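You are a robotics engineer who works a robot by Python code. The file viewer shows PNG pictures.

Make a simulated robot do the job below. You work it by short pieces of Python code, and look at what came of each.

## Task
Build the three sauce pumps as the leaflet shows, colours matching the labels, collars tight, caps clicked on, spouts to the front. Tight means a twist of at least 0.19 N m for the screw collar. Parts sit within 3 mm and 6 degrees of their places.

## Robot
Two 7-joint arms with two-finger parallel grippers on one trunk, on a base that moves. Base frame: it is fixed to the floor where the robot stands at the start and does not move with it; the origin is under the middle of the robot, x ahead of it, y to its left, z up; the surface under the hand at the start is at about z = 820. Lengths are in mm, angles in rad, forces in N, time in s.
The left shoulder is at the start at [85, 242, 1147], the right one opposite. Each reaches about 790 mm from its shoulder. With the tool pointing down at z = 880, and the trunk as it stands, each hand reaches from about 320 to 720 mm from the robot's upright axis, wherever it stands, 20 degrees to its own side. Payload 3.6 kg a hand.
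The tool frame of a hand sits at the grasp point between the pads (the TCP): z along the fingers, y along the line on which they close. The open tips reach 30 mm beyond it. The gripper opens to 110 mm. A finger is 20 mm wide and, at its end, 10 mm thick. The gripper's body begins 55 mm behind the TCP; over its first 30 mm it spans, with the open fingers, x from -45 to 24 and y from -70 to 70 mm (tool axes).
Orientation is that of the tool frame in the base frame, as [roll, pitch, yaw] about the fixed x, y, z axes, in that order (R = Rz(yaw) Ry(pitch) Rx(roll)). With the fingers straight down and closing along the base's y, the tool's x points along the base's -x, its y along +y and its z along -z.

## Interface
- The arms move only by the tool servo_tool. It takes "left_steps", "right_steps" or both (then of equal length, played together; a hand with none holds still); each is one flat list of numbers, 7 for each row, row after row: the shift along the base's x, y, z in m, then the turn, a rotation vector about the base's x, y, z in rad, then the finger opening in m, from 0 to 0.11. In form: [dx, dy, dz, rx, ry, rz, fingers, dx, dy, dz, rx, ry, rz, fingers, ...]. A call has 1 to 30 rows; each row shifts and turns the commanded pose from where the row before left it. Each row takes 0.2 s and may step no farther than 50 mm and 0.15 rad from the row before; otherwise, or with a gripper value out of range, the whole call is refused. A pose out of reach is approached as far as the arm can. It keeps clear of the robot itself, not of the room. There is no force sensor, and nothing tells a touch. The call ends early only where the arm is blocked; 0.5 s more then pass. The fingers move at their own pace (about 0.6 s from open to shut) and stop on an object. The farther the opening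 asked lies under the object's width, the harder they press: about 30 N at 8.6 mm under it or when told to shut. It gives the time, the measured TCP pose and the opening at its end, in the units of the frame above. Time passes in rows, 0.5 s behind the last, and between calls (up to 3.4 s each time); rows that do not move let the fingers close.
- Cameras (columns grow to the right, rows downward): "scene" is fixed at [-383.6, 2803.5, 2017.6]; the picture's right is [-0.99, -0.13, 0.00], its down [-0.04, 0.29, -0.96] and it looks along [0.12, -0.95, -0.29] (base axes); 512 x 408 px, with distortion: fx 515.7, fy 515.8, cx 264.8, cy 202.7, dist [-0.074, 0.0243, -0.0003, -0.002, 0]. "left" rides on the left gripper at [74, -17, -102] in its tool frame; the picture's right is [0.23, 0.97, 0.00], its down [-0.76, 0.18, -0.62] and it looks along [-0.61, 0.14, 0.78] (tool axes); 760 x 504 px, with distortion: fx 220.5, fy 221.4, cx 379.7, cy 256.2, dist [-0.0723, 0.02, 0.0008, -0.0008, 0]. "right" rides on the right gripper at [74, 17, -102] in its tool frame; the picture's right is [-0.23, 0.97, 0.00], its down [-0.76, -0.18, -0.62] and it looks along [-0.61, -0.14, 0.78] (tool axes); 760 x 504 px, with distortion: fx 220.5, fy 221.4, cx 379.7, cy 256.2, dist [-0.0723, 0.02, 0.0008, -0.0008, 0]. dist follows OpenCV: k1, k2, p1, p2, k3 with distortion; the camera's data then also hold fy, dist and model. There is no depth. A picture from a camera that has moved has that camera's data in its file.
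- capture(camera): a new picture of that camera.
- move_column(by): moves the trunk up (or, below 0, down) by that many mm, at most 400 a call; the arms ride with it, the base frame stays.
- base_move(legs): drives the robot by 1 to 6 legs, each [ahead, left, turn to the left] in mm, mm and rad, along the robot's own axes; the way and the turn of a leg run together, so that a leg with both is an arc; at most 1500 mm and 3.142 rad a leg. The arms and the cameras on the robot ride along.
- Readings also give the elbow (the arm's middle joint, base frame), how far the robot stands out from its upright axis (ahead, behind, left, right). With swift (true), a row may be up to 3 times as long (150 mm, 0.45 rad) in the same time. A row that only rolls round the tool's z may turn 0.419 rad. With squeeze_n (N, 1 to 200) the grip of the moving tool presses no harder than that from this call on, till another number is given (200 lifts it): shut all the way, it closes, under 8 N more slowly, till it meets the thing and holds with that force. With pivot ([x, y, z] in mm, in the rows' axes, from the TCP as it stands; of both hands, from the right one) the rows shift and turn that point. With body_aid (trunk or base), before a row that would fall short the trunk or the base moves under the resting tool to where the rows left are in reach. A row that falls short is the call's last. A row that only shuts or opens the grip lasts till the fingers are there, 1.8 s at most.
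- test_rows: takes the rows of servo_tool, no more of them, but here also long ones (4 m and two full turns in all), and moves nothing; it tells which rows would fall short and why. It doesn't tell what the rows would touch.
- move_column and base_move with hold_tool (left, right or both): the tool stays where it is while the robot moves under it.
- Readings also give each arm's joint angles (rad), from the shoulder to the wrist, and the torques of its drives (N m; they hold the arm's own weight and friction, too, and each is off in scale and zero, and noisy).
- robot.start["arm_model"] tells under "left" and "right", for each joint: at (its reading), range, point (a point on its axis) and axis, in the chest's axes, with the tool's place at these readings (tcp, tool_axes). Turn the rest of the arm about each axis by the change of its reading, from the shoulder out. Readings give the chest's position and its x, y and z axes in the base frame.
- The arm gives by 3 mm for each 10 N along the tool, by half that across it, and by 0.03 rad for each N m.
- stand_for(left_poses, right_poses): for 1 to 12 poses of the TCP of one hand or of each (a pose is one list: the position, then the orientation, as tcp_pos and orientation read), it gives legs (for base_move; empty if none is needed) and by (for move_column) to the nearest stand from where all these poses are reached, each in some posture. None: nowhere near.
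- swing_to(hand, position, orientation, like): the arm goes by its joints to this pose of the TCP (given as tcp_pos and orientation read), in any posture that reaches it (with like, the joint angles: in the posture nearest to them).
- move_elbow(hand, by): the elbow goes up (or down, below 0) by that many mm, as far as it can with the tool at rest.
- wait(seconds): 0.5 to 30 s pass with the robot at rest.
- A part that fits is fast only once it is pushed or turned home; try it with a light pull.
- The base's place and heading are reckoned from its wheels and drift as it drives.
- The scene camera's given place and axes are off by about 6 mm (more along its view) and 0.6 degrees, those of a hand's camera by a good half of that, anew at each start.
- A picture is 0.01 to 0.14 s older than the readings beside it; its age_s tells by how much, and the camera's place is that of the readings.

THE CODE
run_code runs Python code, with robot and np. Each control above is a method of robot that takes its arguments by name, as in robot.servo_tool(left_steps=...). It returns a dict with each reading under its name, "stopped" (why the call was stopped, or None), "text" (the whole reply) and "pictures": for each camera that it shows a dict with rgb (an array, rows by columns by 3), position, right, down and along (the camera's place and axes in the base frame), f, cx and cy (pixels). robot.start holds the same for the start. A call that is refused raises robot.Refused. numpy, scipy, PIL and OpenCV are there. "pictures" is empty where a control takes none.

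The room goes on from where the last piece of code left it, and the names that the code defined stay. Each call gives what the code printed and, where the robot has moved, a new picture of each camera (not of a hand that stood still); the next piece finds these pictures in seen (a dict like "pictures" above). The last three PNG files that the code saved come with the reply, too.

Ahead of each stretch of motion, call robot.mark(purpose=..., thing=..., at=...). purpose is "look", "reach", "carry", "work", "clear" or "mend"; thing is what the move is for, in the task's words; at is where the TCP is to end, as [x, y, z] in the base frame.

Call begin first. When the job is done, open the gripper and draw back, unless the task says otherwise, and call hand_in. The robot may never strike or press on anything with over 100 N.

Request:
begin()

```text
The code runs in /workdir/runs/start0.
time_s: 0.0
left_tcp_pos: [438.8, 268.5, 1160.4]
left_orientation: [3.14, 0.0, -3.139]
left_finger_gap: 109.8
left_joint angles: [2.461, 0.929, -1.808, 1.843, 2.861, -2.231, 1.716]
left_joint torques: [11.53, -4.1, 6.11, -3.5, 0.04, 0.21, 0.11]
left_elbow: [248.4, 473.3, 1278.4]
right_tcp_pos: [422.0, -128.3, 1227.5]
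right_orientation: [-3.141, -0.002, -3.141]
right_finger_gap: 109.8
right_joint angles: [2.498, 0.538, -1.658, 1.67, -1.709, 2.253, -2.77]
right_joint torques: [10.66, 0.67, 6.32, -3.68, 0.0, 0.13, -0.2]
right_elbow: [297.1, -375.7, 1339.2]
trunk travel left (down, up): [-263.0, 500.0]
robot x, y, heading: [3.4, -0.5, 0.001]
stands out: [494.0, 270.0, 545.0, 442.0]
chest position: [65.4, 0.1, 1149.9]
chest axes: [[0.9832, 0.0, -0.1827], [0.0, 1.0, -0.0001], [0.1827, 0.0001, 0.9832]]
at 0 s; pictures: scene, right, left
```

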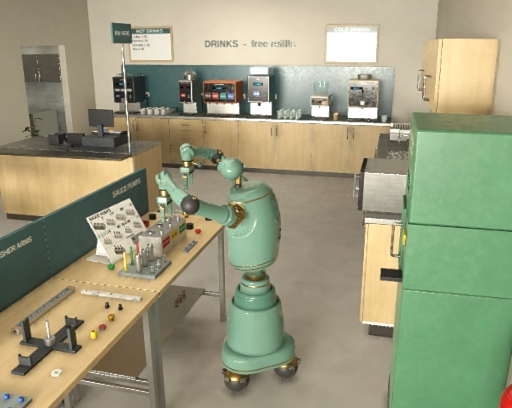

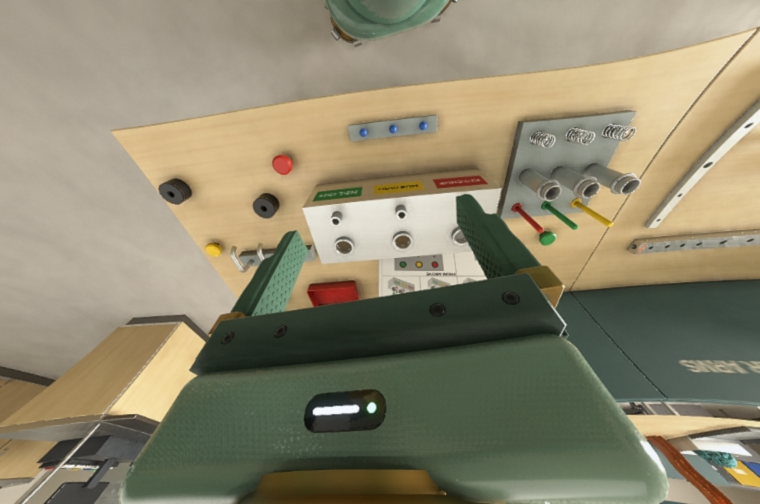

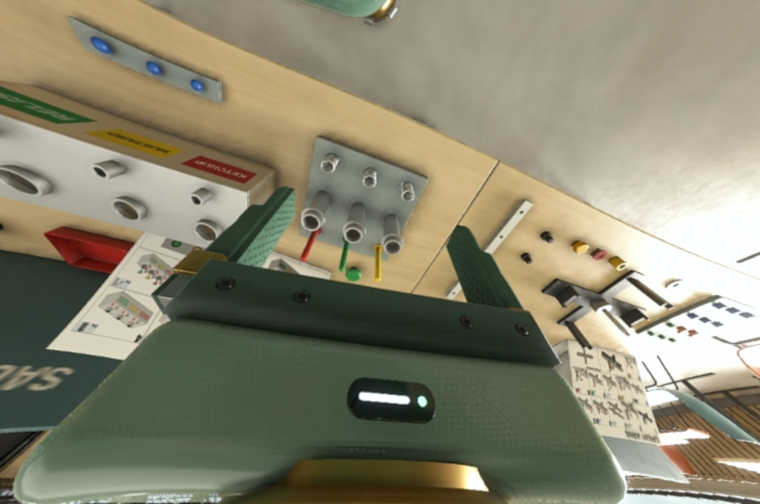

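```python
import cv2, json
from PIL import Image
S=robot.start
print(S.keys())
print(S['text'])
for k,p in S['pictures'].items():
    print(k,{a:(b if a!='rgb' else b.shape) for a,b in p.items()})
print(S['arm_model'])
def crop(p,box,s,name):
    im=Image.fromarray(p['rgb'] if isinstance(p,dict) else p).crop(box)
    im=im.resize((int(im.width*s),int(im.height*s)),Image.LANCZOS); im.save(name)
crop(S['pictures']['scene'],(60,160,240,310),6,'a.png')
crop(S['pictures']['right'],(140,80,660,320),3,'b.png')
crop(S['pictures']['left'],(0,0,480,380),3,'c.png')
```

```text
dict_keys(['stopped', 'text', 'time_s', 'left_tcp_pos', 'left_orientation', 'left_finger_gap', 'left_joint angles', 'left_joint torques', 'left_elbow', 'right_tcp_pos', 'right_orientation', 'right_finger_gap', 'right_joint angles', 'right_joint torques', 'right_elbow', 'trunk travel left (down, up)', 'robot x, y, heading', 'stands out', 'chest position', 'chest axes', 'pictures', 'arm_model'])
time_s: 0.0
left_tcp_pos: [438.8, 268.5, 1160.4]
left_orientation: [3.14, 0.0, -3.139]
left_finger_gap: 109.8
left_joint angles: [2.461, 0.929, -1.808, 1.843, 2.861, -2.231, 1.716]
left_joint torques: [11.53, -4.1, 6.11, -3.5, 0.04, 0.21, 0.11]
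left_elbow: [248.4, 473.3, 1278.4]
right_tcp_pos: [422.0, -128.3, 1227.5]
right_orientation: [-3.141, -0.002, -3.141]
right_finger_gap: 109.8
right_joint angles: [2.498, 0.538, -1.658, 1.67, -1.709, 2.253, -2.77]
right_joint torques: [10.66, 0.67, 6.32, -3.68, 0.0, 0.13, -0.2]
right_elbow: [297.1, -375.7, 1339.2]
trunk travel left (down, up): [-263.0, 500.0]
robot x, y, heading: [3.4, -0.5, 0.001]
stands out: [494.0, 270.0, 545.0, 442.0]
chest position: [65.4, 0.1, 1149.9]
chest axes: [[0.9832, 0.0, -0.1827], [0.0, 1.0, -0.0001], [0.1827, 0.0001, 0.9832]]
scene {'position': array([-383.6, 2803.5, 2017.6]), 'right': array([-0.992, -0.126,  0.   ]), 'down': array([-0.0364,  0.2863, -0.9574]), 'along': array([ 0.1207, -0.9498, -0.2886]), 'f': 515.7, 'cx': 264.8, 'cy': 202.7, 'fy': 515.8, 'dist': array([-0.074 ,  0.0243, -0.0003, -0.002 ,  0.    ]), 'model': 'radial', 'age_s': 0.113, 'rgb': (408, 512, 3)}
right {'position': array([ 349.2, -111. , 1331.2]), 'right': array([2.268e-01, 9.740e-01, 1.000e-04]), 'down': array([ 0.7628, -0.1777,  0.6217]), 'along': array([ 0.6056, -0.141 , -0.7832]), 'f': 220.5, 'cx': 379.7, 'cy': 256.2, 'fy': 221.4, 'dist': array([-0.0723,  0.02  ,  0.0008, -0.0008,  0.    ]), 'model': 'radial', 'age_s': 0.124, 'rgb': (504, 760, 3)}
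left {'position': array([ 364.4,  250.7, 1262.5]), 'right': array([-2.284e-01,  9.735e-01,  7.000e-04]), 'down': array([0.7613, 0.1782, 0.6234]), 'along': array([ 0.6067,  0.1428, -0.7819]), 'f': 220.5, 'cx': 379.7, 'cy': 256.2, 'fy': 221.4, 'dist': array([-0.0723,  0.02  ,  0.0008, -0.0008,  0.    ]), 'model': 'radial', 'age_s': 0.121, 'rgb': (504, 760, 3)}
{'left': {'at': [2.46091, 0.92764, -1.80764, 1.84394, 2.8599, -2.23088, 1.71548], 'range': [[-1.15192, 2.96706], [-0.40143, 2.56563], [-2.56563, 2.56563], [0.03491, 2.51327], [-2.86234, 2.86234], [-2.86234, 2.86234], [-3.00197, 3.00197]], 'point': [[19.3, 173.6, 0.2], [19.3, 241.6, 0.2], [54.6, 316.5, 43.8], [156.6, 474.3, 159.0], [222.7, 420.6, 204.7], [329.4, 268.4, 266.3], [339.5, 268.4, 212.2]], 'axis': [[0.0, -1.0, -0.0001], [-0.7774, -0.0001, 0.629], [-0.3772, -0.8002, -0.4662], [0.6377, 0.1407, -0.7574], [-0.5451, 0.7771, -0.3145], [-0.934, 0.124, 0.3349], [-0.183, -0.0001, 0.9831]], 'slides': [False, False, False, False, False, False, False], 'tcp': [364.2, 268.4, 79.5], 'tool_axes': [[-0.9831, -0.0009, -0.183], [-0.0009, 1.0, 0.0], [0.183, 0.0001, -0.9831]]}, 'right': {'at': [2.49774, 0.53756, -1.65771, 1.66976, -1.70868, 2.2527, -2.76949], 'range': [[-1.15192, 2.96706], [-0.40143, 2.56563], [-2.56563, 2.56563], [0.03491, 2.51327], [-2.86234, 2.86234], [-2.86234, 2.86234], [-3.00197, 3.00197]], 'point': [[19.3, -173.8, 0.2], [19.3, -241.8, 0.2], [67.6, -289.7, 64.5], [191.0, -376.6, 225.0], [236.8, -305.8, 272.4], [300.0, -129.2, 328.5], [310.0, -129.1, 274.4]], 'axis': [[0.0, -1.0, -0.0001], [0.8002, 0.0001, -0.5998], [0.5152, -0.512, 0.6873], [-0.7705, 0.0745, 0.6331], [0.3227, 0.9021, 0.2865], [-0.2185, 0.8069, -0.5488], [0.1822, 0.0005, -0.9833]], 'slides': [False, False, False, False, False, False, False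], 'tcp': [334.6, -129.1, 141.6], 'tool_axes': [[-0.9833, -0.0001, -0.1822], [-0.0002, 1.0, 0.0004], [0.1822, 0.0005, -0.9833]]}}
at 0 s; pictures: a.png, b.png, c.png
```

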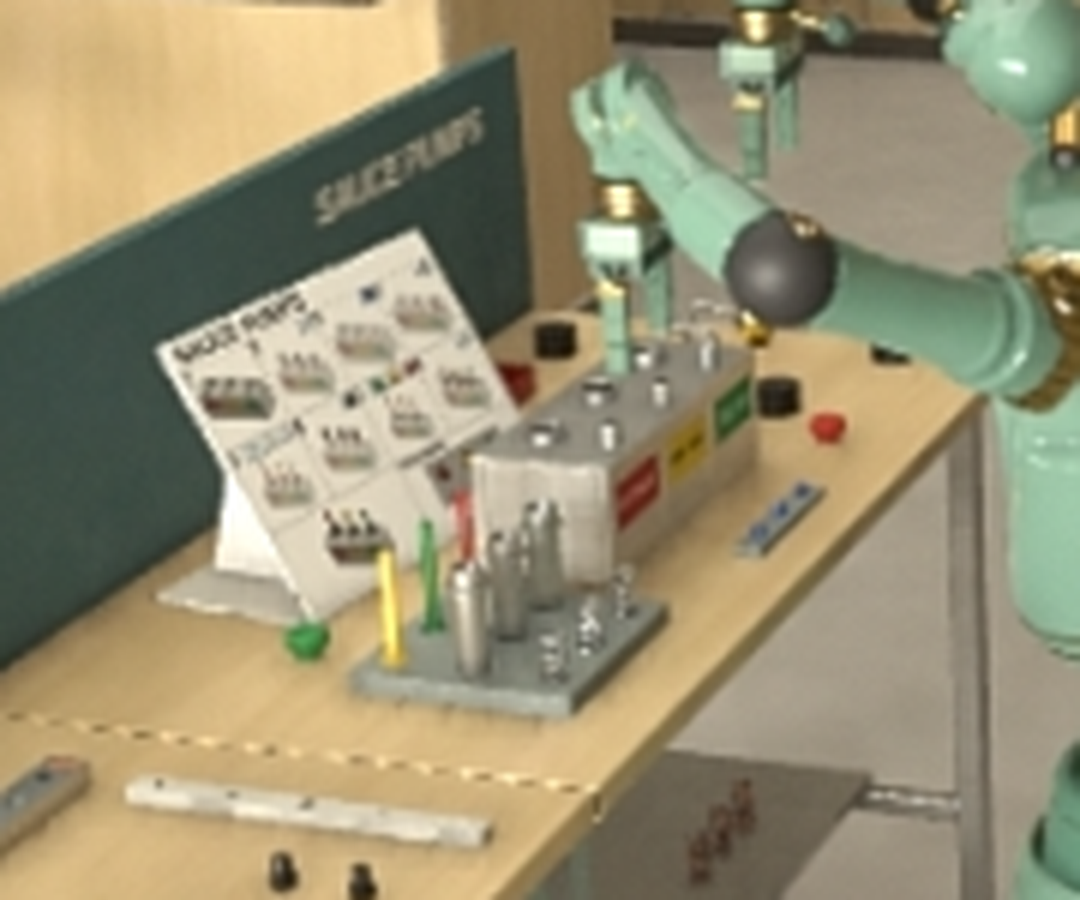

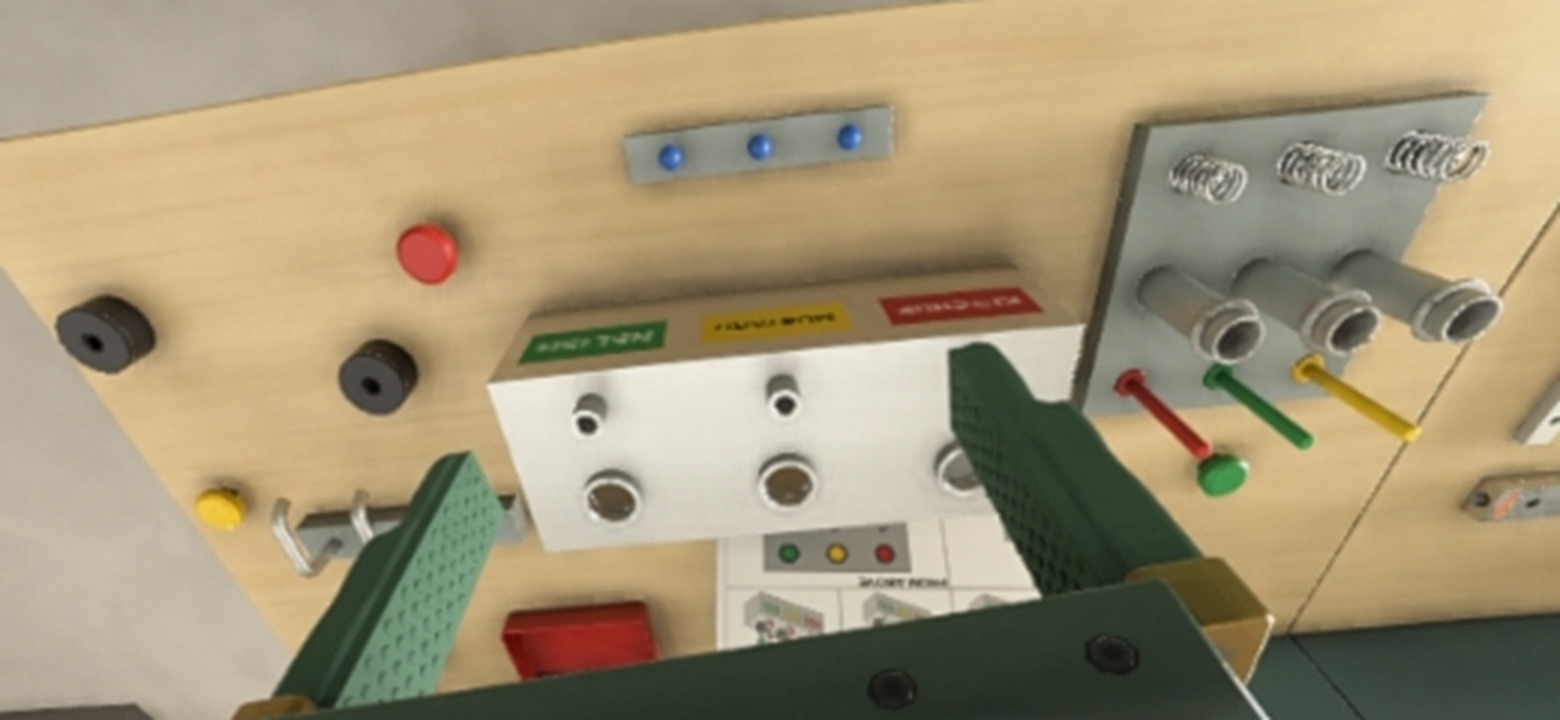

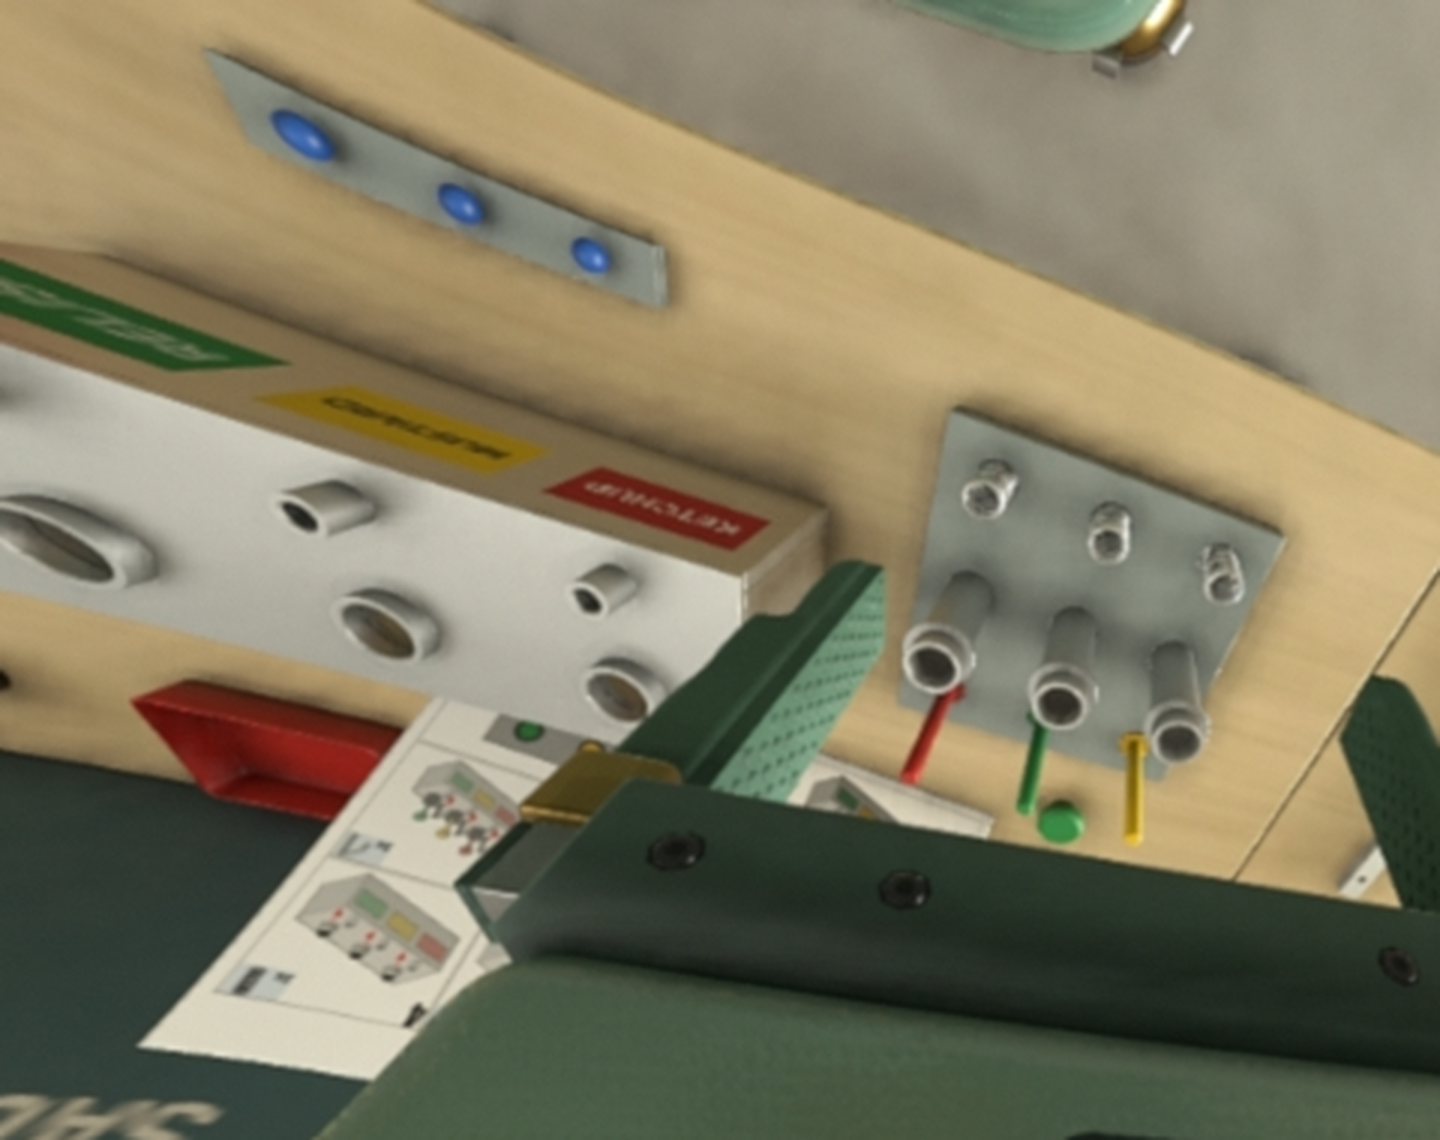

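```python
from scipy.spatial.transform import Rotation as Rot
from scipy.optimize import least_squares
np.set_printoptions(precision=2,suppress=True,linewidth=160)
def Kof(p): return np.array([[p['f'],0,p['cx']],[0,p['fy'],p['cy']],[0,0,1.]])
def Rof(p):
    M=np.array([p['right'],p['down'],p['along']],float).T
    u,s,vt=np.linalg.svd(M); return u@vt
def ray(p,u,v):
    n=cv2.undistortPointsIter(np.array([[[u,v]]],float),Kof(p),np.array(p['dist'],float),None,None,(3,100,1e-9))[0,0]
    d=Rof(p)@np.array([n[0],n[1],1.]); return np.array(p['position'],float),d/np.linalg.norm(d)
def proj(p,X):
    X=np.atleast_2d(np.array(X,float)); c=(X-p['position'])@Rof(p)
    x=c[:,0]/c[:,2];y=c[:,1]/c[:,2];k1,k2,p1,p2,k3=p['dist'];r2=x*x+y*y
    f=1+k1*r2+k2*r2*r2+k3*r2**3
    xd=x*f+2*p1*x*y+p2*(r2+2*x*x);yd=y*f+p1*(r2+2*y*y)+2*p2*x*y
    o=np.stack([p['f']*xd+p['cx'],p['fy']*yd+p['cy']],1)
    o[c[:,2]<=0]=-1e4
    return o
def onz(p,u,v,z):
    o,d=ray(p,u,v); return o+d*(z-o[2])/d[2]
def tri(*obs):
    A=np.zeros((3,3));b=np.zeros(3);rs=[]
    for p,u,v in obs:
        o,d=ray(p,u,v);M=np.eye(3)-np.outer(d,d);A+=M;b+=M@o;rs.append((o,M))
    X=np.linalg.solve(A,b); return X,[round(float(np.linalg.norm(M@(X-o))),1) for o,M in rs]
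P0=S['pictures'];sc,r0,l0=P0['scene'],P0['right'],P0['left']
def B(x,y): return (r0,140+x/3-.33,80+y/3-.33)
def C(x,y): return (l0,x/3-.33,y/3-.33)
def A_(x,y): return (sc,60+x/6-.42,160+y/6-.42)
pts={'ball1':[B(670,157),C(302,135)],'ball2':[B(760,147),C(461,203)],'ball3':[B(850,137),C(590,255)],
'portM':[B(787,483),C(377,627)],'portG':[B(612,499),C(55,545)],'sockM':[B(786,403),C(299,516)],
'bar1':[B(1233,338),C(933,666)],'bar2':[B(1351,324),C(1061,705)],'bar3':[B(1471,314),C(1179,741)],
'plR':[B(1202,452),C(910,777)],'plG':[B(1305,441),C(1026,808)],'plY':[B(1411,433),C(1133,837)],
'capG':[B(1224,477),C(1061,824)],'rackc1':[B(1148,126),C(955,410)],'rackc2':[B(1487,94),C(1285,537)],
'housecorner':[B(1085,325),C(745,575)],
'spr1':[B(1222,184),C(985,497)],'spr2':[B(1340,174),C(1108,542)],'spr3':[B(1462,160),C(1225,585)],
'leafTR':[C(140,1046),A_(416,228)],'leafBR':[B(718,540),C(440,700)],'leafBL':[C(993,820),A_(315,620)],
'leafG':[B(789,553),C(529,731)]}
for k,v in pts.items(): print(k,*tri(*v))
for n,(x,y) in dict(col1=(95,342),col2=(371,386),capR=(426,255),capY=(218,510)).items(): print(n,onz(*B(x,y),840))
print('col3',onz(*A_(555,330),845), onz(*A_(778,385),845))
```

```text
ball1 [ 412.54 -161.45  825.57] [3.1, 3.1]
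ball2 [ 420.   -100.16  826.37] [3.4, 3.4]
ball3 [427.3  -39.87 828.1 ] [3.1, 3.1]
portM [ 611.99 -124.99  946.64] [3.8, 3.8]
portG [ 598.39 -249.36  945.24] [3.6, 3.6]
sockM [ 544.14 -115.01  960.09] [3.0, 3.0]
bar1 [577.18 178.13 931.13] [2.0, 2.0]
bar2 [584.47 254.24 932.18] [0.5, 0.5]
bar3 [593.36 329.2  933.21] [0.6, 0.6]
plR [657.21 168.79 940.2 ] [2.8, 2.8]
plG [666.38 244.31 938.84] [1.8, 1.8]
plY [674.75 318.62 940.51] [2.0, 2.0]
capG [779.13 275.19 830.73] [2.4, 2.4]
rackc1 [462.57 159.94 828.11] [2.3, 2.3]
rackc2 [489.89 378.07 831.33] [2.5, 2.5]
housecorner [543.81  77.66 934.47] [4.1, 4.1]
spr1 [496.21 189.4  872.02] [3.0, 3.0]
spr2 [505.23 263.86 874.19] [2.6, 2.6]
spr3 [514.62 340.03 873.07] [1.9, 1.9]
leafTR [ 913.67 -309.07 1059.17] [13.1, 13.1]
leafBR [ 723.36 -199.43  865.6 ] [2.2, 2.2]
leafBL [817.34 213.65 823.05] [17.8, 17.8]
leafG [ 741.32 -138.7   871.17] [3.3, 3.3]
col1 [ 425.65 -647.83  840.  ]
col2 [ 516.96 -445.34  840.  ]
capR [ 432.96 -349.94  840.  ]
capY [ 596.07 -662.85  840.  ]
col3 [ 888.66 -651.56  845.  ] [ 563.28 -486.89  845.  ]
at 0 s; pictures: none, as the robot has not moved
```

```python
import pickle, os
R0=np.diag([-1.,1,-1])
def ori(yaw=0,tilt=0,side=0):
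    # yaw about z (deg), tilt forward (deg), side lean about x (deg)
    return (Rot.from_euler('z',yaw,degrees=True)*Rot.from_euler('x',side,degrees=True)*Rot.from_euler('y',-tilt,degrees=True)).as_matrix()@R0
last=dict(S)
def meas(h,r=None):
    r=r or last
    return np.array(r[h+'_tcp_pos'],float),Rot.from_euler('xyz',r[h+'_orientation']).as_matrix()
cmd={h:[*meas(h),110.] for h in('left','right')}
LOG=[]   # pictures with readings
def logp(cam,p,r,tag):
    d=dict(p);d['cam']=cam;d['tag']=tag
    if cam!='scene':
        d['tcp'],d['R']=meas(cam,r);d['gap']=r[cam+'_finger_gap']
    LOG.append(d);return d
for k,p in P0.items(): logp(k,p,S,'start')
def path(h,wps,v=40,w=0.13,rnd=25,start=None,ease=True):
    """wps: list of (pos,R or None,grip or None). rounded polyline, eased. returns list of (p,R,g)"""
    p0,Ra,g=start or cmd[h]
    nodes=[(np.array(p0,float),Ra,g)]
    for p,R,gg in wps:
        nodes.append((nodes[-1][0] if p is None else np.array(p,float),nodes[-1][1] if R is None else R,nodes[-1][2] if gg is None else gg))
    D=[];
    for a,b in zip(nodes[:-1],nodes[1:]):
        rv=Rot.from_matrix(b[1]@a[1].T).as_rotvec()
        L=max(np.linalg.norm(b[0]-a[0]),np.linalg.norm(rv)/w*v,1.)
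        n=int(np.ceil(L))
        for i in range(n):
            t=i/n; D.append((a[0]+(b[0]-a[0])*t,(Rot.from_rotvec(rv*t)*Rot.from_matrix(a[1])).as_quat(),a[2]+(b[2]-a[2])*t))
    b=nodes[-1];D.append((b[0],Rot.from_matrix(b[1]).as_quat(),b[2]))
    Pp=np.array([d[0] for d in D]);Q=np.array([d[1] for d in D]);G=np.array([d[2] for d in D])
    for i in range(1,len(Q)):
        if Q[i]@Q[i-1]<0:Q[i]*=-1
    N=len(D)-1
    n=max(1,int(np.ceil(N/v)))
    if ease and n>=2:
        n+=1; wts=np.ones(n); wts[0]=wts[-1]=0.5
    else: wts=np.ones(n)
    s=np.cumsum(wts)/wts.sum()*N
    out=[]
    for x in s:
        i=int(round(x));k=int(min(rnd,i,N-i))
        q=Q[i-k:i+k+1].mean(0)
        out.append((Pp[i-k:i+k+1].mean(0),Rot.from_quat(q).as_matrix(),G[i]))
    return out
def rows_of(h,seq):
    p,R,g=cmd[h];rows=[]
    for q,Rq,gq in seq:
        rows+=list((q-p)/1000)+list(Rot.from_matrix(Rq@R.T).as_rotvec())+[float(np.clip(gq,0,110))/1000]
        p,R=q,Rq
    return [float(x) for x in rows]
pics={}
def status(r,hs):
    for h in hs:
        p,R=meas(h,r)
        print(f" t={r['time_s']:.1f} {h} tcp",p,'err',p-cmd[h][0],'rot',np.degrees(Rot.from_matrix(R@cmd[h][1].T).as_rotvec()),'gap',r[h+'_finger_gap'],'j',np.array(r[h+'_joint angles']),'tq',np.array(r[h+'_joint torques']))
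    if r['stopped']: print('STOPPED',r['stopped'])
def play(left=None,right=None,tag='',test=False,quiet=False,**kw):
    global last
    seqs={h:list(s) for h,s in(('left',left),('right',right)) if s}
    n=max(len(s) for s in seqs.values())
    for h in seqs: seqs[h]+= [seqs[h][-1]]*(n-len(seqs[h]))
    if test:
        assert n<=30
        r=robot.test_rows(**{h+'_steps':rows_of(h,s) for h,s in seqs.items()});print(r['text']);return r
    for i in range(0,n,30):
        r=robot.servo_tool(**{h+'_steps':rows_of(h,s[i:i+30]) for h,s in seqs.items()},**kw)
        for h,s in seqs.items(): cmd[h]=list(s[min(i+30,n)-1])
        last=r
        if r['stopped']: break
    for k,p in r['pictures'].items(): pics[k]=logp(k,p,r,tag)
    if not quiet or r['stopped']: status(r,seqs)
    if r['stopped']: print(r['text'])
    return r
def snap(cam,tag=''):
    r=robot.capture(camera=cam);pics[cam]=logp(cam,r['pictures'][cam],last,tag);return pics[cam]
print(onz(*C(993,820),823), onz(*B(718,540),860))
seq=path('right',[([770,-10,1072],ori(0,28),110)],v=45)
print(len(seq)); play(right=seq,test=True)
```

```text
[792.57 214.35 823.  ] [ 724.96 -200.44  860.  ]
10
right hand would fall short: row 8, 9, 10 (row 8: joint 7 at its end (1 is at the shoulder); short by 6.0 mm and 0.0 rad; no clear posture reaches the last pose from here; it does with the base 100.0 mm ahead and 0.0 to the left; with body_aid the robot looks for a place from which the rows are in reach)
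at 0 s; pictures: scene
```

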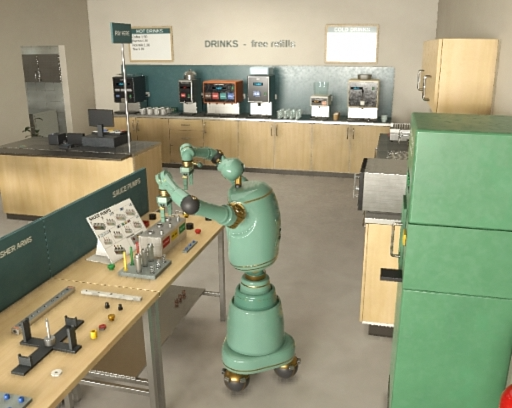

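```python
for uv in [(112,130),(300,92),(500,65),(745,29),(170,215),(235,300)]: print(uv,onz(r0,*uv,820))
for uv in [(140,0),(330,77),(497,160)]: print(uv,onz(l0,*uv,820))
print('col3?',onz(l0,0,226,835))
def pose(p,R): return [float(x) for x in p]+[float(x) for x in Rot.from_matrix(R).as_euler('xyz')]
def sf(L=None,Rr=None):
    kw={}
    if L: kw['left_poses']=[pose(*a) for a in L]
    if Rr: kw['right_poses']=[pose(*a) for a in Rr]
    print(robot.stand_for(**kw)['text'])
D=ori()
sf([([675,319,940],D),([598,-249,1080],D),([496,189,870],D),([598,-249,980],D)])
sf([([675,319,940],D),([598,-249,1080],D),([496,189,870],D),([598,-249,980],D)],[([412,-161,850],D),([427,-40,850],D),([625,0,1000],D)])
sf(None,[([426,-648,850],D),([840,-610,850],D),([625,0,1100],D),([625,0,980],D),([433,-350,850],D)])
sf(None,[([800,-242,900],D)])
sf(None,[([750,-242,700],D)])
sf(None,[([750,-242,600],D)])
sf(None,[([700,-242,1000],D)])
```

```text
(112, 130) [ 281.77 -679.45  820.  ]
(300, 92) [ 320.18 -260.64  820.  ]
(500, 65) [362.74 111.1  820.  ]
(745, 29) [421.16 482.19 820.  ]
(170, 215) [ 477.66 -721.83  820.  ]
(235, 300) [ 822.03 -761.22  820.  ]
(140, 0) [347.37 -88.7  820.  ]
(330, 77) [369.39 170.55 820.  ]
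(497, 160) [422.15 500.19 820.  ]
col3? [ 806.42 -535.16  835.  ]
legs: [[150.0, -150.0, 0.0], [0.0, 0.0, -0.262]]
by: 0.0
legs: [[225.0, -75.0, 0.0], [0.0, 0.0, -0.262]]
by: 200.0
legs: [[225.0, -225.0, 0.0], [0.0, 0.0, 0.262]]
by: 100.0
legs: [[150.0, 75.0, 0.0], [0.0, 0.0, 0.262]]
by: -100.0
legs: [[75.0, 0.0, 0.0], [0.0, 0.0, 0.262]]
by: -200.0
legs: [[75.0, 0.0, 0.0], [0.0, 0.0, 0.262]]
by: -200.0
legs: [[150.0, 0.0, 0.0]]
by: 0.0
at 0 s; pictures: scene
```

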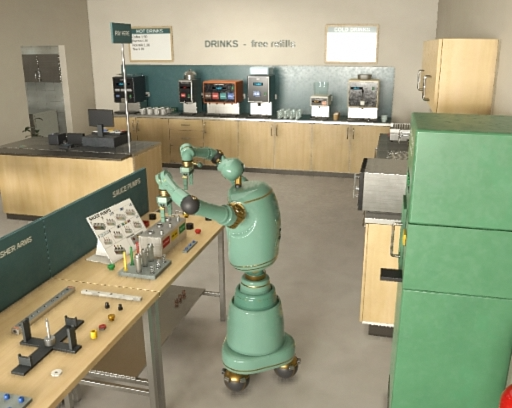

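```python
def overlay(p,box,s,name,marks=[],lines=[],grid=None):
    im=cv2.resize(np.ascontiguousarray(p['rgb'][box[1]:box[3],box[0]:box[2]]),None,fx=s,fy=s,interpolation=cv2.INTER_CUBIC)
    def T(X): return ((proj(p,X)-box[:2]+.5)*s-.5)
    for X in marks:
        for q in T(X): cv2.drawMarker(im,(int(round(q[0])),int(round(q[1]))),(255,0,255),cv2.MARKER_CROSS,9,1)
    for X in lines: cv2.polylines(im,[np.round(T(X)*16).astype(np.int32)],False,(255,0,0),1,cv2.LINE_AA,4)
    Image.fromarray(im).save(name)
overlay(sc,(120,130,330,400),4,'a.png',marks=[[[x,0,z] for x in(-200,-100,0,100,200,300) for z in(0,200,400,600,700,820,1000,1150)],[[85,242,1147],last['left_elbow'],last['left_tcp_pos'],last['right_tcp_pos']]],lines=[[[282,-679,820],[422,490,820]]])
```

```text
at 0 s; pictures: a.png
```

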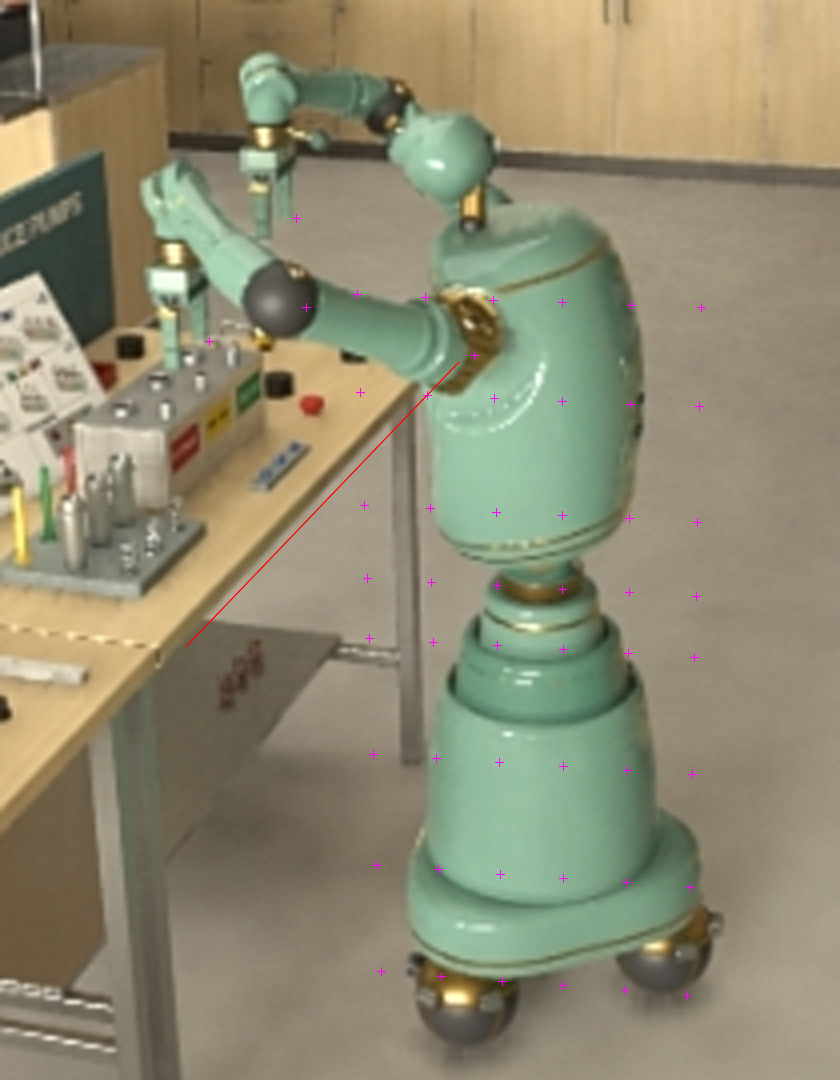

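```python
AM=S['arm_model']
def fk_chest(h,q,full=False):
    m=AM[h];R=np.eye(3);t=np.zeros(3);pts=[];axs=[]
    for i in range(7):
        a=np.array(m['axis'][i]);a/=np.linalg.norm(a);p=np.array(m['point'][i])
        pts.append(R@p+t);axs.append(R@a)
        Ri=Rot.from_rotvec(a*(q[i]-m['at'][i])).as_matrix()
        t=t+R@(p-Ri@p);R=R@Ri
    o=(R@np.array(m['tcp'])+t,R@np.array(m['tool_axes']).T)
    return o+(np.array(pts),np.array(axs)) if full else o
def chest(r=None):
    r=r or last
    return np.array(r['chest position']),np.array(r['chest axes']).T
def ik(h,p,R,ch,q0,it=60):
    pc=ch[1].T@(np.array(p,float)-ch[0]);Rc=ch[1].T@R;q=np.array(q0,float);rg=np.array(AM[h]['range'])
    for k in range(it):
        x,Rx,pts,axs=fk_chest(h,q,True)
        e=np.r_[(pc-x)/300,Rot.from_matrix(Rc@Rx.T).as_rotvec()]
        J=np.vstack([np.cross(axs,x-pts).T/300,axs.T])
        Jp=J.T@np.linalg.inv(J@J.T+1e-3*np.eye(6))
        u=(q-rg.mean(1))/(np.diff(rg,axis=1)[:,0]/2)
        dq=Jp@e+((np.eye(7)-Jp@J)@(-0.15*u**5) if k<it-10 else 0)
        dq*=min(1,0.3/np.abs(dq).max());q=np.clip(q+dq,rg[:,0],rg[:,1])
    return q,np.linalg.norm(e[:3])*300,np.degrees(np.linalg.norm(e[3:])),ch[0]+ch[1]@pts[3]
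ch0=chest(S)
for h in('left','right'):
    x,R=fk_chest(h,S[h+'_joint angles']);print(ch0[0]+ch0[1]@x)
def ch_at(x,y,th,dz=0):
    Rz=Rot.from_euler('z',th,degrees=True).as_matrix()
    return Rz@(ch0[0]-[3.4,-.5,0])+[x,y,dz],Rz@ch0[1]
ch=ch_at(128,-67,-6.8)
tg={'left':dict(barrel=[577,178,930],barrel3=[593,329,930],plY=[675,319,930],plYup=[675,319,1080],spr=[496,189,880],portR=[625,0,980],portM=[612,-125,980],portG=[598,-249,980],portGup=[598,-249,1100],capG=[779,275,850],ball=[427,-40,850]),
'right':dict(ball1=[412,-161,850],ball3=[427,-40,850],portR=[625,0,980],portRup=[625,0,1100],portM=[612,-125,980],portG=[598,-249,980],col1=[426,-648,850],col2=[517,-445,850],col3=[806,-535,850],capY=[596,-663,850],capR=[433,-350,850])}
for h in tg:
  for n,p in tg[h].items():
    for yaw in ((-7,-45) if h=='left' else (-7,-50,30)):
        q,e,er,el=ik(h,p,ori(yaw),ch,S[h+'_joint angles']);print(h,n,yaw,q,round(e,1),round(er,1),el.round())
```

```text
[ 438.    268.93 1161.53]
[ 420.26 -129.19 1228.01]
left barrel -7 [ 1.69  1.17 -1.59  2.13  2.09 -1.84  1.55] 0.0 0.0 [ 418.  419. 1137.]
left barrel -45 [ 1.65  1.16 -1.55  2.13  2.09 -1.86  0.89] 0.0 0.0 [ 418.  419. 1132.]
left barrel3 -7 [ 1.58  1.46 -1.47  1.92  2.1  -1.83  1.03] 0.0 0.0 [ 336.  461. 1138.]
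left barrel3 -45 [ 1.55  1.46 -1.44  1.92  2.1  -1.83  0.37] 0.0 0.0 [ 336.  461. 1138.]
left plY -7 [ 1.6   1.21 -1.46  1.57  2.11 -1.87  0.96] 0.0 0.0 [ 407.  427. 1129.]
left plY -45 [ 1.58  1.21 -1.43  1.57  2.11 -1.89  0.3 ] 0.0 0.0 [ 407.  427. 1127.]
left plYup -7 [ 2.14  1.15 -1.7   1.49  2.53 -2.26  1.16] 0.0 0.0 [ 412.  418. 1201.]
left plYup -45 [ 2.13  1.15 -1.7   1.49  2.53 -2.27  0.5 ] 0.0 0.0 [ 412.  418. 1200.]
left spr -7 [ 1.45  1.33 -1.55  2.41  1.84 -1.73  1.62] 0.0 0.0 [ 370.  446. 1115.]
left spr -45 [ 1.41  1.33 -1.51  2.41  1.84 -1.74  0.96] 0.0 0.0 [ 370.  446. 1113.]
left portR -7 [ 1.89  0.57 -1.67  1.79  2.26 -1.84  1.79] 0.0 0.0 [ 529.  273. 1182.]
left portR -45 [ 1.85  0.57 -1.62  1.79  2.26 -1.89  1.15] 0.0 0.0 [ 530.  273. 1172.]
left portM -7 [ 1.86  0.19 -1.64  1.53  2.27 -1.85  1.92] 0.0 0.0 [ 549.  157. 1178.]
left portM -45 [ 1.82  0.19 -1.58  1.53  2.25 -1.92  1.29] 0.0 0.0 [ 550.  158. 1167.]
left portG -7 [ 1.78 -0.23 -1.52  1.05  2.22 -1.99  1.93] 0.0 0.0 [ 520.   29. 1155.]
left portG -45 [ 1.75 -0.23 -1.48  1.05  2.2  -2.03  1.29] 0.0 0.0 [ 520.   29. 1149.]
left portGup -7 [ 2.03 -0.28 -1.45  0.89  2.53 -2.21  1.98] 0.0 0.0 [ 502.   17. 1228.]
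left portGup -45 [ 2.01 -0.29 -1.41  0.89  2.51 -2.24  1.35] 0.0 0.0 [ 502.   16. 1224.]
left capG -7 [ 1.42  0.74 -1.26  0.92  1.88 -1.79  0.71] 0.0 0.0 [ 496.  325. 1072.]
left capG -45 [ 1.4   0.74 -1.23  0.92  1.87 -1.81  0.05] 0.0 0.0 [ 495.  324. 1070.]
left ball -7 [ 1.64  0.38 -1.88  2.3   1.75 -1.66  2.47] 0.0 0.0 [ 543.  218. 1103.]
left ball -45 [ 1.56  0.4  -1.82  2.3   1.76 -1.75  1.82] 0.0 0.0 [ 538.  224. 1083.]
right ball1 -7 [ 1.8   0.31 -2.03  2.3  -2.26  1.44 -1.52] 0.0 0.0 [ 475. -423. 1147.]
right ball1 -50 [ 1.77  0.32 -2.    2.3  -2.28  1.48 -0.79] 0.0 0.0 [ 473. -426. 1140.]
right ball1 30 [ 1.87  0.27 -2.09  2.3  -2.2   1.34 -2.11] 0.0 0.0 [ 477. -412. 1169.]
right ball3 -7 [ 1.78 -0.08 -1.94  1.95 -2.1   1.44 -1.51] 0.0 0.0 [ 493. -302. 1144.]
right ball3 -50 [ 1.76 -0.07 -1.93  1.95 -2.13  1.47 -0.77] 0.0 0.0 [ 493. -304. 1138.]
right ball3 30 [ 1.83 -0.1  -1.98  1.95 -2.04  1.37 -2.12] 0.0 0.0 [ 492. -296. 1158.]
right portR -7 [ 1.96 -0.24 -1.8   1.07 -1.79  1.72 -2.4 ] 0.0 0.0 [ 481. -249. 1201.]
right portR -50 [ 1.94 -0.24 -1.77  1.07 -1.83  1.75 -1.66] 0.0 0.0 [ 482. -250. 1196.]
right portR 30 [ 2.   -0.25 -1.85  1.07 -1.7   1.67 -3.  ] 0.0 2.2 [ 479. -247. 1210.]
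right portRup -7 [ 2.19 -0.28 -1.75  0.91 -1.69  1.96 -2.62] 0.0 0.0 [ 458. -235. 1266.]
right portRup -50 [ 2.18 -0.28 -1.73  0.91 -1.73  1.97 -1.87] 0.0 0.0 [ 459. -236. 1264.]
right portRup 30 [ 2.23 -0.28 -1.81  0.91 -1.6   1.91 -3.  ] 0.2 14.7 [ 454. -233. 1274.]
right portM -7 [ 2.02  0.17 -1.84  1.53 -1.79  1.64 -2.33] 0.0 0.0 [ 478. -377. 1220.]
right portM -50 [ 1.99  0.18 -1.8   1.53 -1.84  1.68 -1.59] 0.0 0.0 [ 480. -379. 1212.]
right portM 30 [ 2.06  0.16 -1.89  1.53 -1.72  1.58 -2.96] 0.0 0.0 [ 476. -373. 1232.]
right portG -7 [ 2.05  0.54 -1.87  1.78 -1.85  1.65 -2.45] 0.0 0.0 [ 435. -483. 1219.]
right portG -50 [ 2.    0.55 -1.81  1.78 -1.91  1.71 -1.72] 0.0 0.0 [ 436. -486. 1208.]
right portG 30 [ 2.15  0.5  -2.02  1.78 -1.71  1.51 -3.  ] 0.0 4.1 [ 432. -474. 1246.]
right col1 -7 [ 1.23  1.62 -1.41  1.77 -2.03  1.43 -3.  ] 0.2 22.3 [ 156. -629. 1144.]
right col1 -50 [ 1.34  1.62 -1.52  1.76 -2.03  1.44 -2.65] 0.0 0.0 [ 156. -628. 1142.]
right col1 30 [ 1.48  1.62 -1.65  1.77 -2.04  1.44 -3.  ] 0.4 59.6 [ 155. -628. 1141.]
right col2 -7 [ 1.76  1.16 -1.93  1.99 -2.15  1.48 -2.71] 0.0 0.0 [ 297. -607. 1137.]
right col2 -50 [ 1.63  1.17 -1.77  1.99 -2.21  1.55 -1.99] 0.0 0.0 [ 292. -608. 1122.]
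right col2 30 [ 2.24  0.96 -2.57  1.99 -1.83  1.07 -3.  ] 1.7 11.0 [ 330. -583. 1213.]
right col3 -7 [ 1.66  0.36 -1.99  0.33 -1.52  1.54 -2.93] 67.1 49.0 [ 477. -397. 1088.]
right col3 -50 [ 1.65  0.36 -1.95  0.33 -1.59  1.52 -2.83] 62.1 6.8 [ 477. -396. 1087.]
right col3 30 [ 1.59  0.22 -1.97  0.03 -1.53  1.65 -3.  ] 66.0 78.3 [ 469. -428. 1101.]
right capY -7 [ 1.82  1.01 -2.12  1.03 -1.66  1.39 -3.  ] 0.3 33.7 [ 336. -588. 1143.]
right capY -50 [ 1.66  1.04 -1.82  1.02 -1.87  1.5  -2.86] 0.0 0.0 [ 328. -591. 1123.]
right capY 30 [ 1.84  1.01 -2.16  1.03 -1.63  1.37 -3.  ] 0.7 70.4 [ 337. -587. 1147.]
right capR -7 [ 1.68  1.1  -1.93  2.39 -2.37  1.56 -2.26] 0.0 0.0 [ 312. -599. 1124.]
right capR -50 [ 1.59  1.11 -1.83  2.38 -2.4   1.61 -1.55] 0.0 0.0 [ 307. -600. 1113.]
right capR 30 [ 1.87  1.05 -2.15  2.39 -2.3   1.43 -2.82] 0.0 0.0 [ 325. -594. 1152.]
at 0 s; pictures: none, as the robot has not moved
```

```python
robot.mark(purpose='reach',thing='sauce pump parts and housing',at=[526,-244,1227])
r=robot.base_move(legs=[[128,-59,-0.119]]);print(r['text'])
def sync(r,tag=''):
    global last
    last=r
    for h in('left','right'): cmd[h][:2]=meas(h,r)
    for k,p in r['pictures'].items(): pics[k]=logp(k,p,r,tag)
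sync(r,'stand1')
```

```text
time_s: 2.7
left_tcp_pos: [589.5, 150.0, 1162.1]
left_orientation: [-3.141, -0.003, 3.024]
left_finger_gap: 109.8
left_joint angles: [2.461, 0.927, -1.808, 1.843, 2.861, -2.232, 1.716]
left_joint torques: [11.68, -3.91, 5.86, -3.89, 0.09, 0.25, 0.11]
left_elbow: [423.9, 375.2, 1278.4]
right_tcp_pos: [525.6, -243.9, 1228.7]
right_orientation: [3.141, -0.002, 3.023]
right_finger_gap: 109.8
right_joint angles: [2.499, 0.538, -1.658, 1.669, -1.709, 2.253, -2.772]
right_joint torques: [10.82, 0.31, 6.26, -3.84, 0.0, 0.15, -0.12]
right_elbow: [367.7, -472.9, 1335.0]
trunk travel left (down, up): [-263.0, 500.0]
robot x, y, heading: [118.3, -65.8, -0.121]
stands out: [494.0, 287.0, 546.0, 442.0]
chest position: [188.4, -73.4, 1149.3]
chest axes: [[0.9763, -0.1162, -0.1828], [0.1182, 0.993, -0.0002], [0.1815, -0.0214, 0.9832]]
at 3 s; pictures: scene, right, left
```

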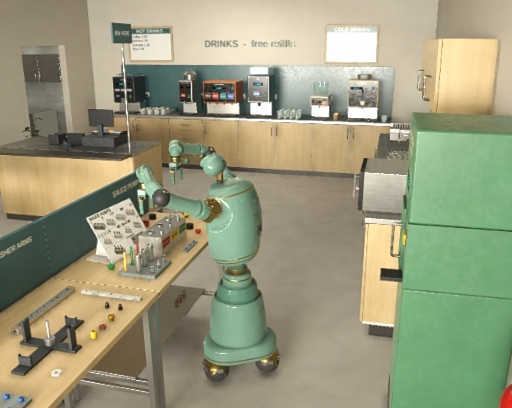

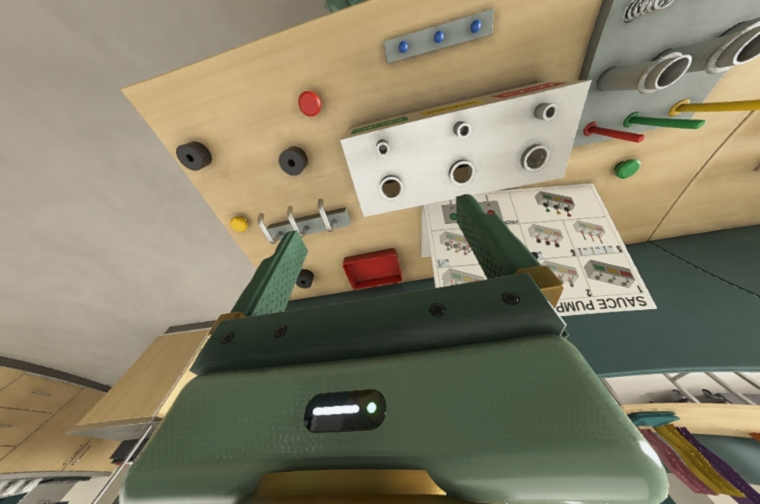

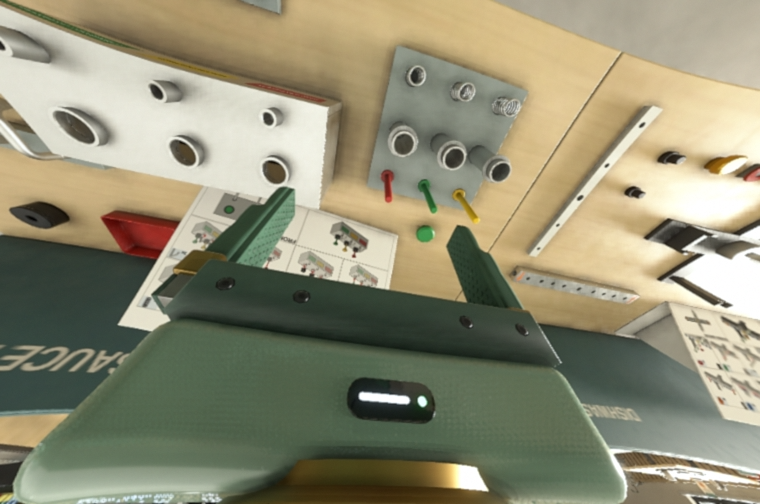

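```python
r1,l1=pics['right'],pics['left']
cs={'TR':[(r1,437,333),(l1,118,325)],'BL':[(r1,592,183),(l1,398,235)],'sideL':[(r1,656,308)],'G':[(r1,453,216),(l1,230,210)]}
for k in('BL','G'): print(k,tri(*cs[k]))
print('TR',tri((l1,118,325),C(140,1046)))
print('col3',tri((r1,304,277),(l1,37,214)))
def rect(p,o,ex,ey,w,h,s,name=None):
    xs,ys=np.meshgrid(np.arange(int(w*s))/s,np.arange(int(h*s))/s)
    X=np.array(o,float)+xs[...,None]*np.array(ex)+ys[...,None]*np.array(ey)
    uv=proj(p,X.reshape(-1,3)).reshape(*xs.shape,2).astype(np.float32)
    im=cv2.remap(p['rgb'],uv[...,0],uv[...,1],cv2.INTER_CUBIC)
    if name: Image.fromarray(im).save(name)
    return im
TH=np.radians(-6.8);U=np.array([np.cos(TH),np.sin(TH),0]);V=np.array([-np.sin(TH),np.cos(TH),0]);Z=np.array([0,0,1.])
BL=tri(*cs['BL'])[0];TR=tri((l1,118,325),C(140,1046))[0]
d=TR-BL;print(d@U,d@V,d@Z)
up=d-(d@V)*V;H=np.linalg.norm(up);up/=H
rect(r1,BL+up*(H+10)+V*10,-V,-up,-d@V+20,H+20,3,'a.png');
```

```text
Traceback (most recent call last):
  File "code8", line 2, in <module>
    r1,l1=pics['right'],pics['left']
          ~~~~^^^^^^^^^
KeyError: 'right'
at 3 s; pictures: none, as the robot has not moved
```

```python
for k,p in seen.items(): pics[k]=logp(k,p,last,'stand1');print(k,p['position'],p['age_s'])
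r1,l1=pics['right'],pics['left']
cs={'BL':[(r1,592,183),(l1,398,235)],'G':[(r1,453,216),(l1,230,210)]}
for k in('BL','G'): print(k,tri(*cs[k]))
print('TR',tri((l1,118,325),C(140,1046)))
print('col3',tri((r1,304,277),(l1,37,214)))
def rect(p,o,ex,ey,w,h,s,name=None):
    xs,ys=np.meshgrid(np.arange(int(w*s))/s,np.arange(int(h*s))/s)
    X=np.array(o,float)+xs[...,None]*np.array(ex)+ys[...,None]*np.array(ey)
    uv=proj(p,X.reshape(-1,3)).reshape(*xs.shape,2).astype(np.float32)
    im=cv2.remap(p['rgb'],uv[...,0],uv[...,1],cv2.INTER_CUBIC)
    if name: Image.fromarray(im).save(name)
    return im
TH=np.radians(-6.8);U=np.array([np.cos(TH),np.sin(TH),0]);V=np.array([-np.sin(TH),np.cos(TH),0]);Z=np.array([0,0,1.])
BL=tri(*cs['BL'])[0];TR=tri((l1,118,325),C(140,1046))[0]
d=TR-BL;print(d@U,d@V,d@Z)
up=d-(d@V)*V;H=np.linalg.norm(up);up/=H
rect(r1,BL+up*(H+10)+V*10,-V,-up,-d@V+20,H+20,3,'a.png');
```

```text
scene [-383.6 2803.5 2017.6] 0.097
right [ 456.3 -217.7 1330.4] 0.108
left [ 513.4  139.2 1263.4] 0.105
BL (array([799.79, 215.37, 816.18]), [2.7, 2.7])
G (array([ 743.08, -139.15,  870.24]), [3.1, 3.1])
TR (array([ 853.16, -247.36, 1069.94]), [0.8, 0.8])
col3 (array([ 818.76, -599.23,  837.68]), [3.8, 3.8])
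107.78330940365095 -453.1617520100492 253.76306429268084
at 3 s; pictures: a.png
```

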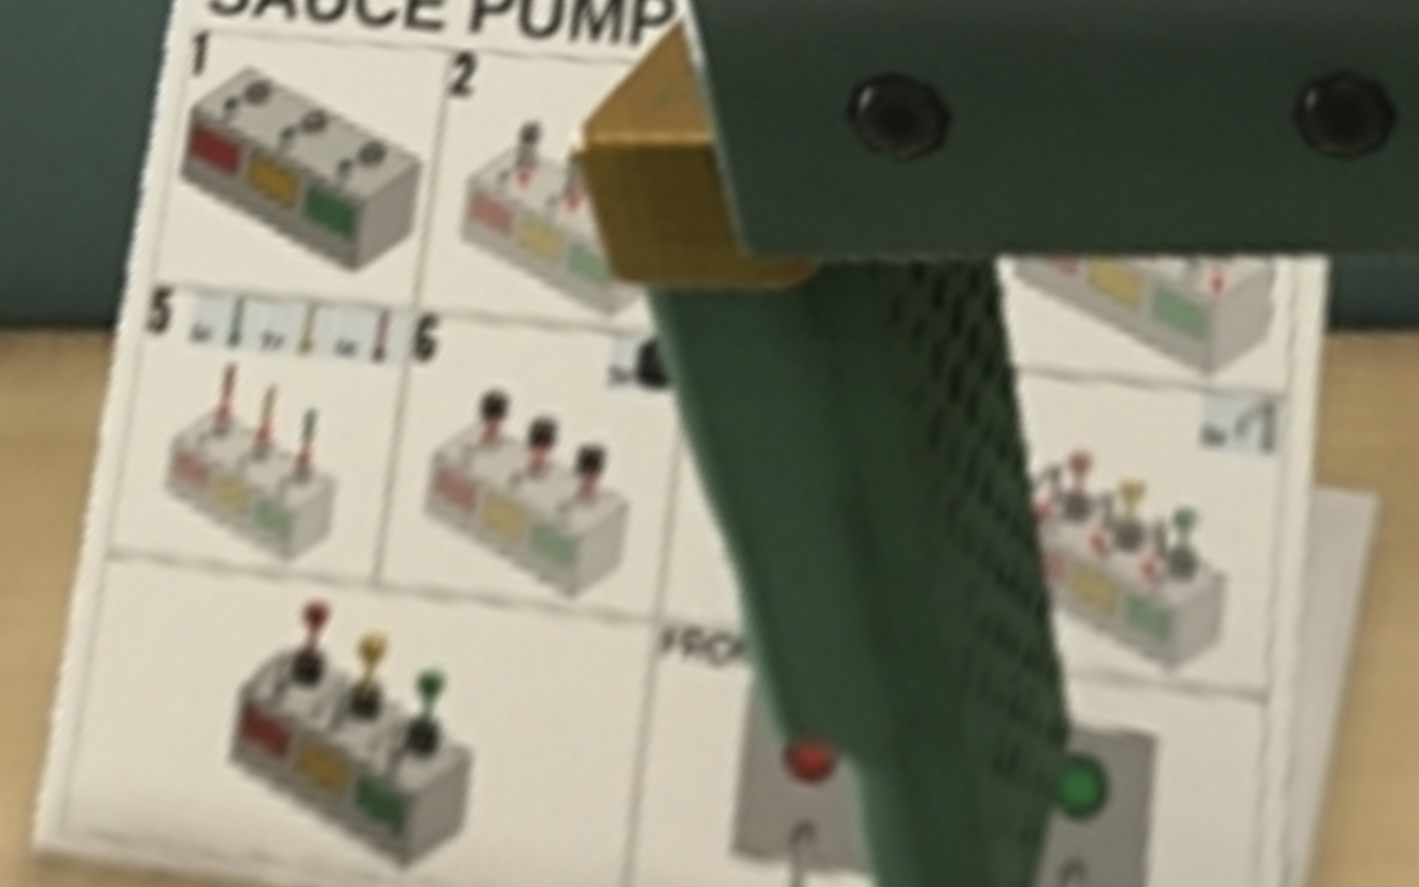

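```python
def camtool(p): return p['R'].T@(p['position']-p['tcp']),p['R'].T@Rof(p)
CT={h:camtool(pics[h]) for h in('left','right')}
for h in CT: print(h,CT[h][0],CT[h][1].T.round(4).tolist(), camtool([x for x in LOG if x['cam']==h][0])[0])
def virt(h,p,R):
    d={k:P0[h][k] for k in('f','fy','cx','cy','dist')};M=R@CT[h][1]
    d.update(position=np.array(p)+R@CT[h][0],right=M[:,0],down=M[:,1],along=M[:,2],rgb=P0[h]['rgb']);return d
LF=np.array([[800,215,818],[700,-215,820],[853,-247,1070],[953,183,1070]])
for p,R in[([760,20,1085],ori(-20,32)),([750,20,1100],ori(-25,35)),([740,30,1090],ori(-25,40))]:
    v=virt('left',p,R);print(v['position'],proj(v,LF).round().tolist())
    print(ik('left',p,R,chest(),last['left_joint angles']))
seq=path('left',[([750,20,1100],ori(-25,35),110)],v=45)
play(left=seq,test=True);
```

```text
left [  74.61  -19.71 -101.06] [[0.2274, 0.9738, 0.0003], [-0.7609, 0.1779, -0.624], [-0.6077, 0.1416, 0.7814]] [  74.45  -17.44 -102.13]
right [  72.12   17.88 -101.55] [[-0.226, 0.9741, 0.0001], [-0.7603, -0.1763, -0.6252], [-0.609, -0.1414, 0.7804]] [  73.     17.28 -103.56]
[ 643.47   41.43 1131.17] [[598.0, 43.0], [168.0, -38.0], [188.0, 257.0], [527.0, 303.0]]
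(array([ 1.84,  0.64, -1.37,  1.63,  1.78, -1.69,  1.28]), np.float64(1.1457157353758235e-13), np.float64(1.0494017905196664e-14), array([ 519.73,  294.  , 1174.16]))
[ 633.74   52.46 1139.99] [[627.0, 2.0], [197.0, -15.0], [221.0, 248.0], [542.0, 288.0]]
(array([ 1.84,  0.68, -1.34,  1.7 ,  1.77, -1.65,  1.2 ]), np.float64(2.8145027386498156e-13), np.float64(1.3709392328697552e-14), array([ 513.33,  307.17, 1174.2 ]))
[ 620.99   63.74 1119.46] [[644.0, -11.0], [181.0, -32.0], [223.0, 244.0], [532.0, 287.0]]
(array([ 1.79,  0.77, -1.32,  1.83,  1.65, -1.56,  1.22]), np.float64(1.4561792860887976e-13), np.float64(1.986345429067995e-14), array([ 501.27,  330.23, 1160.82]))
every row is in reach
at 3 s; pictures: scene
```

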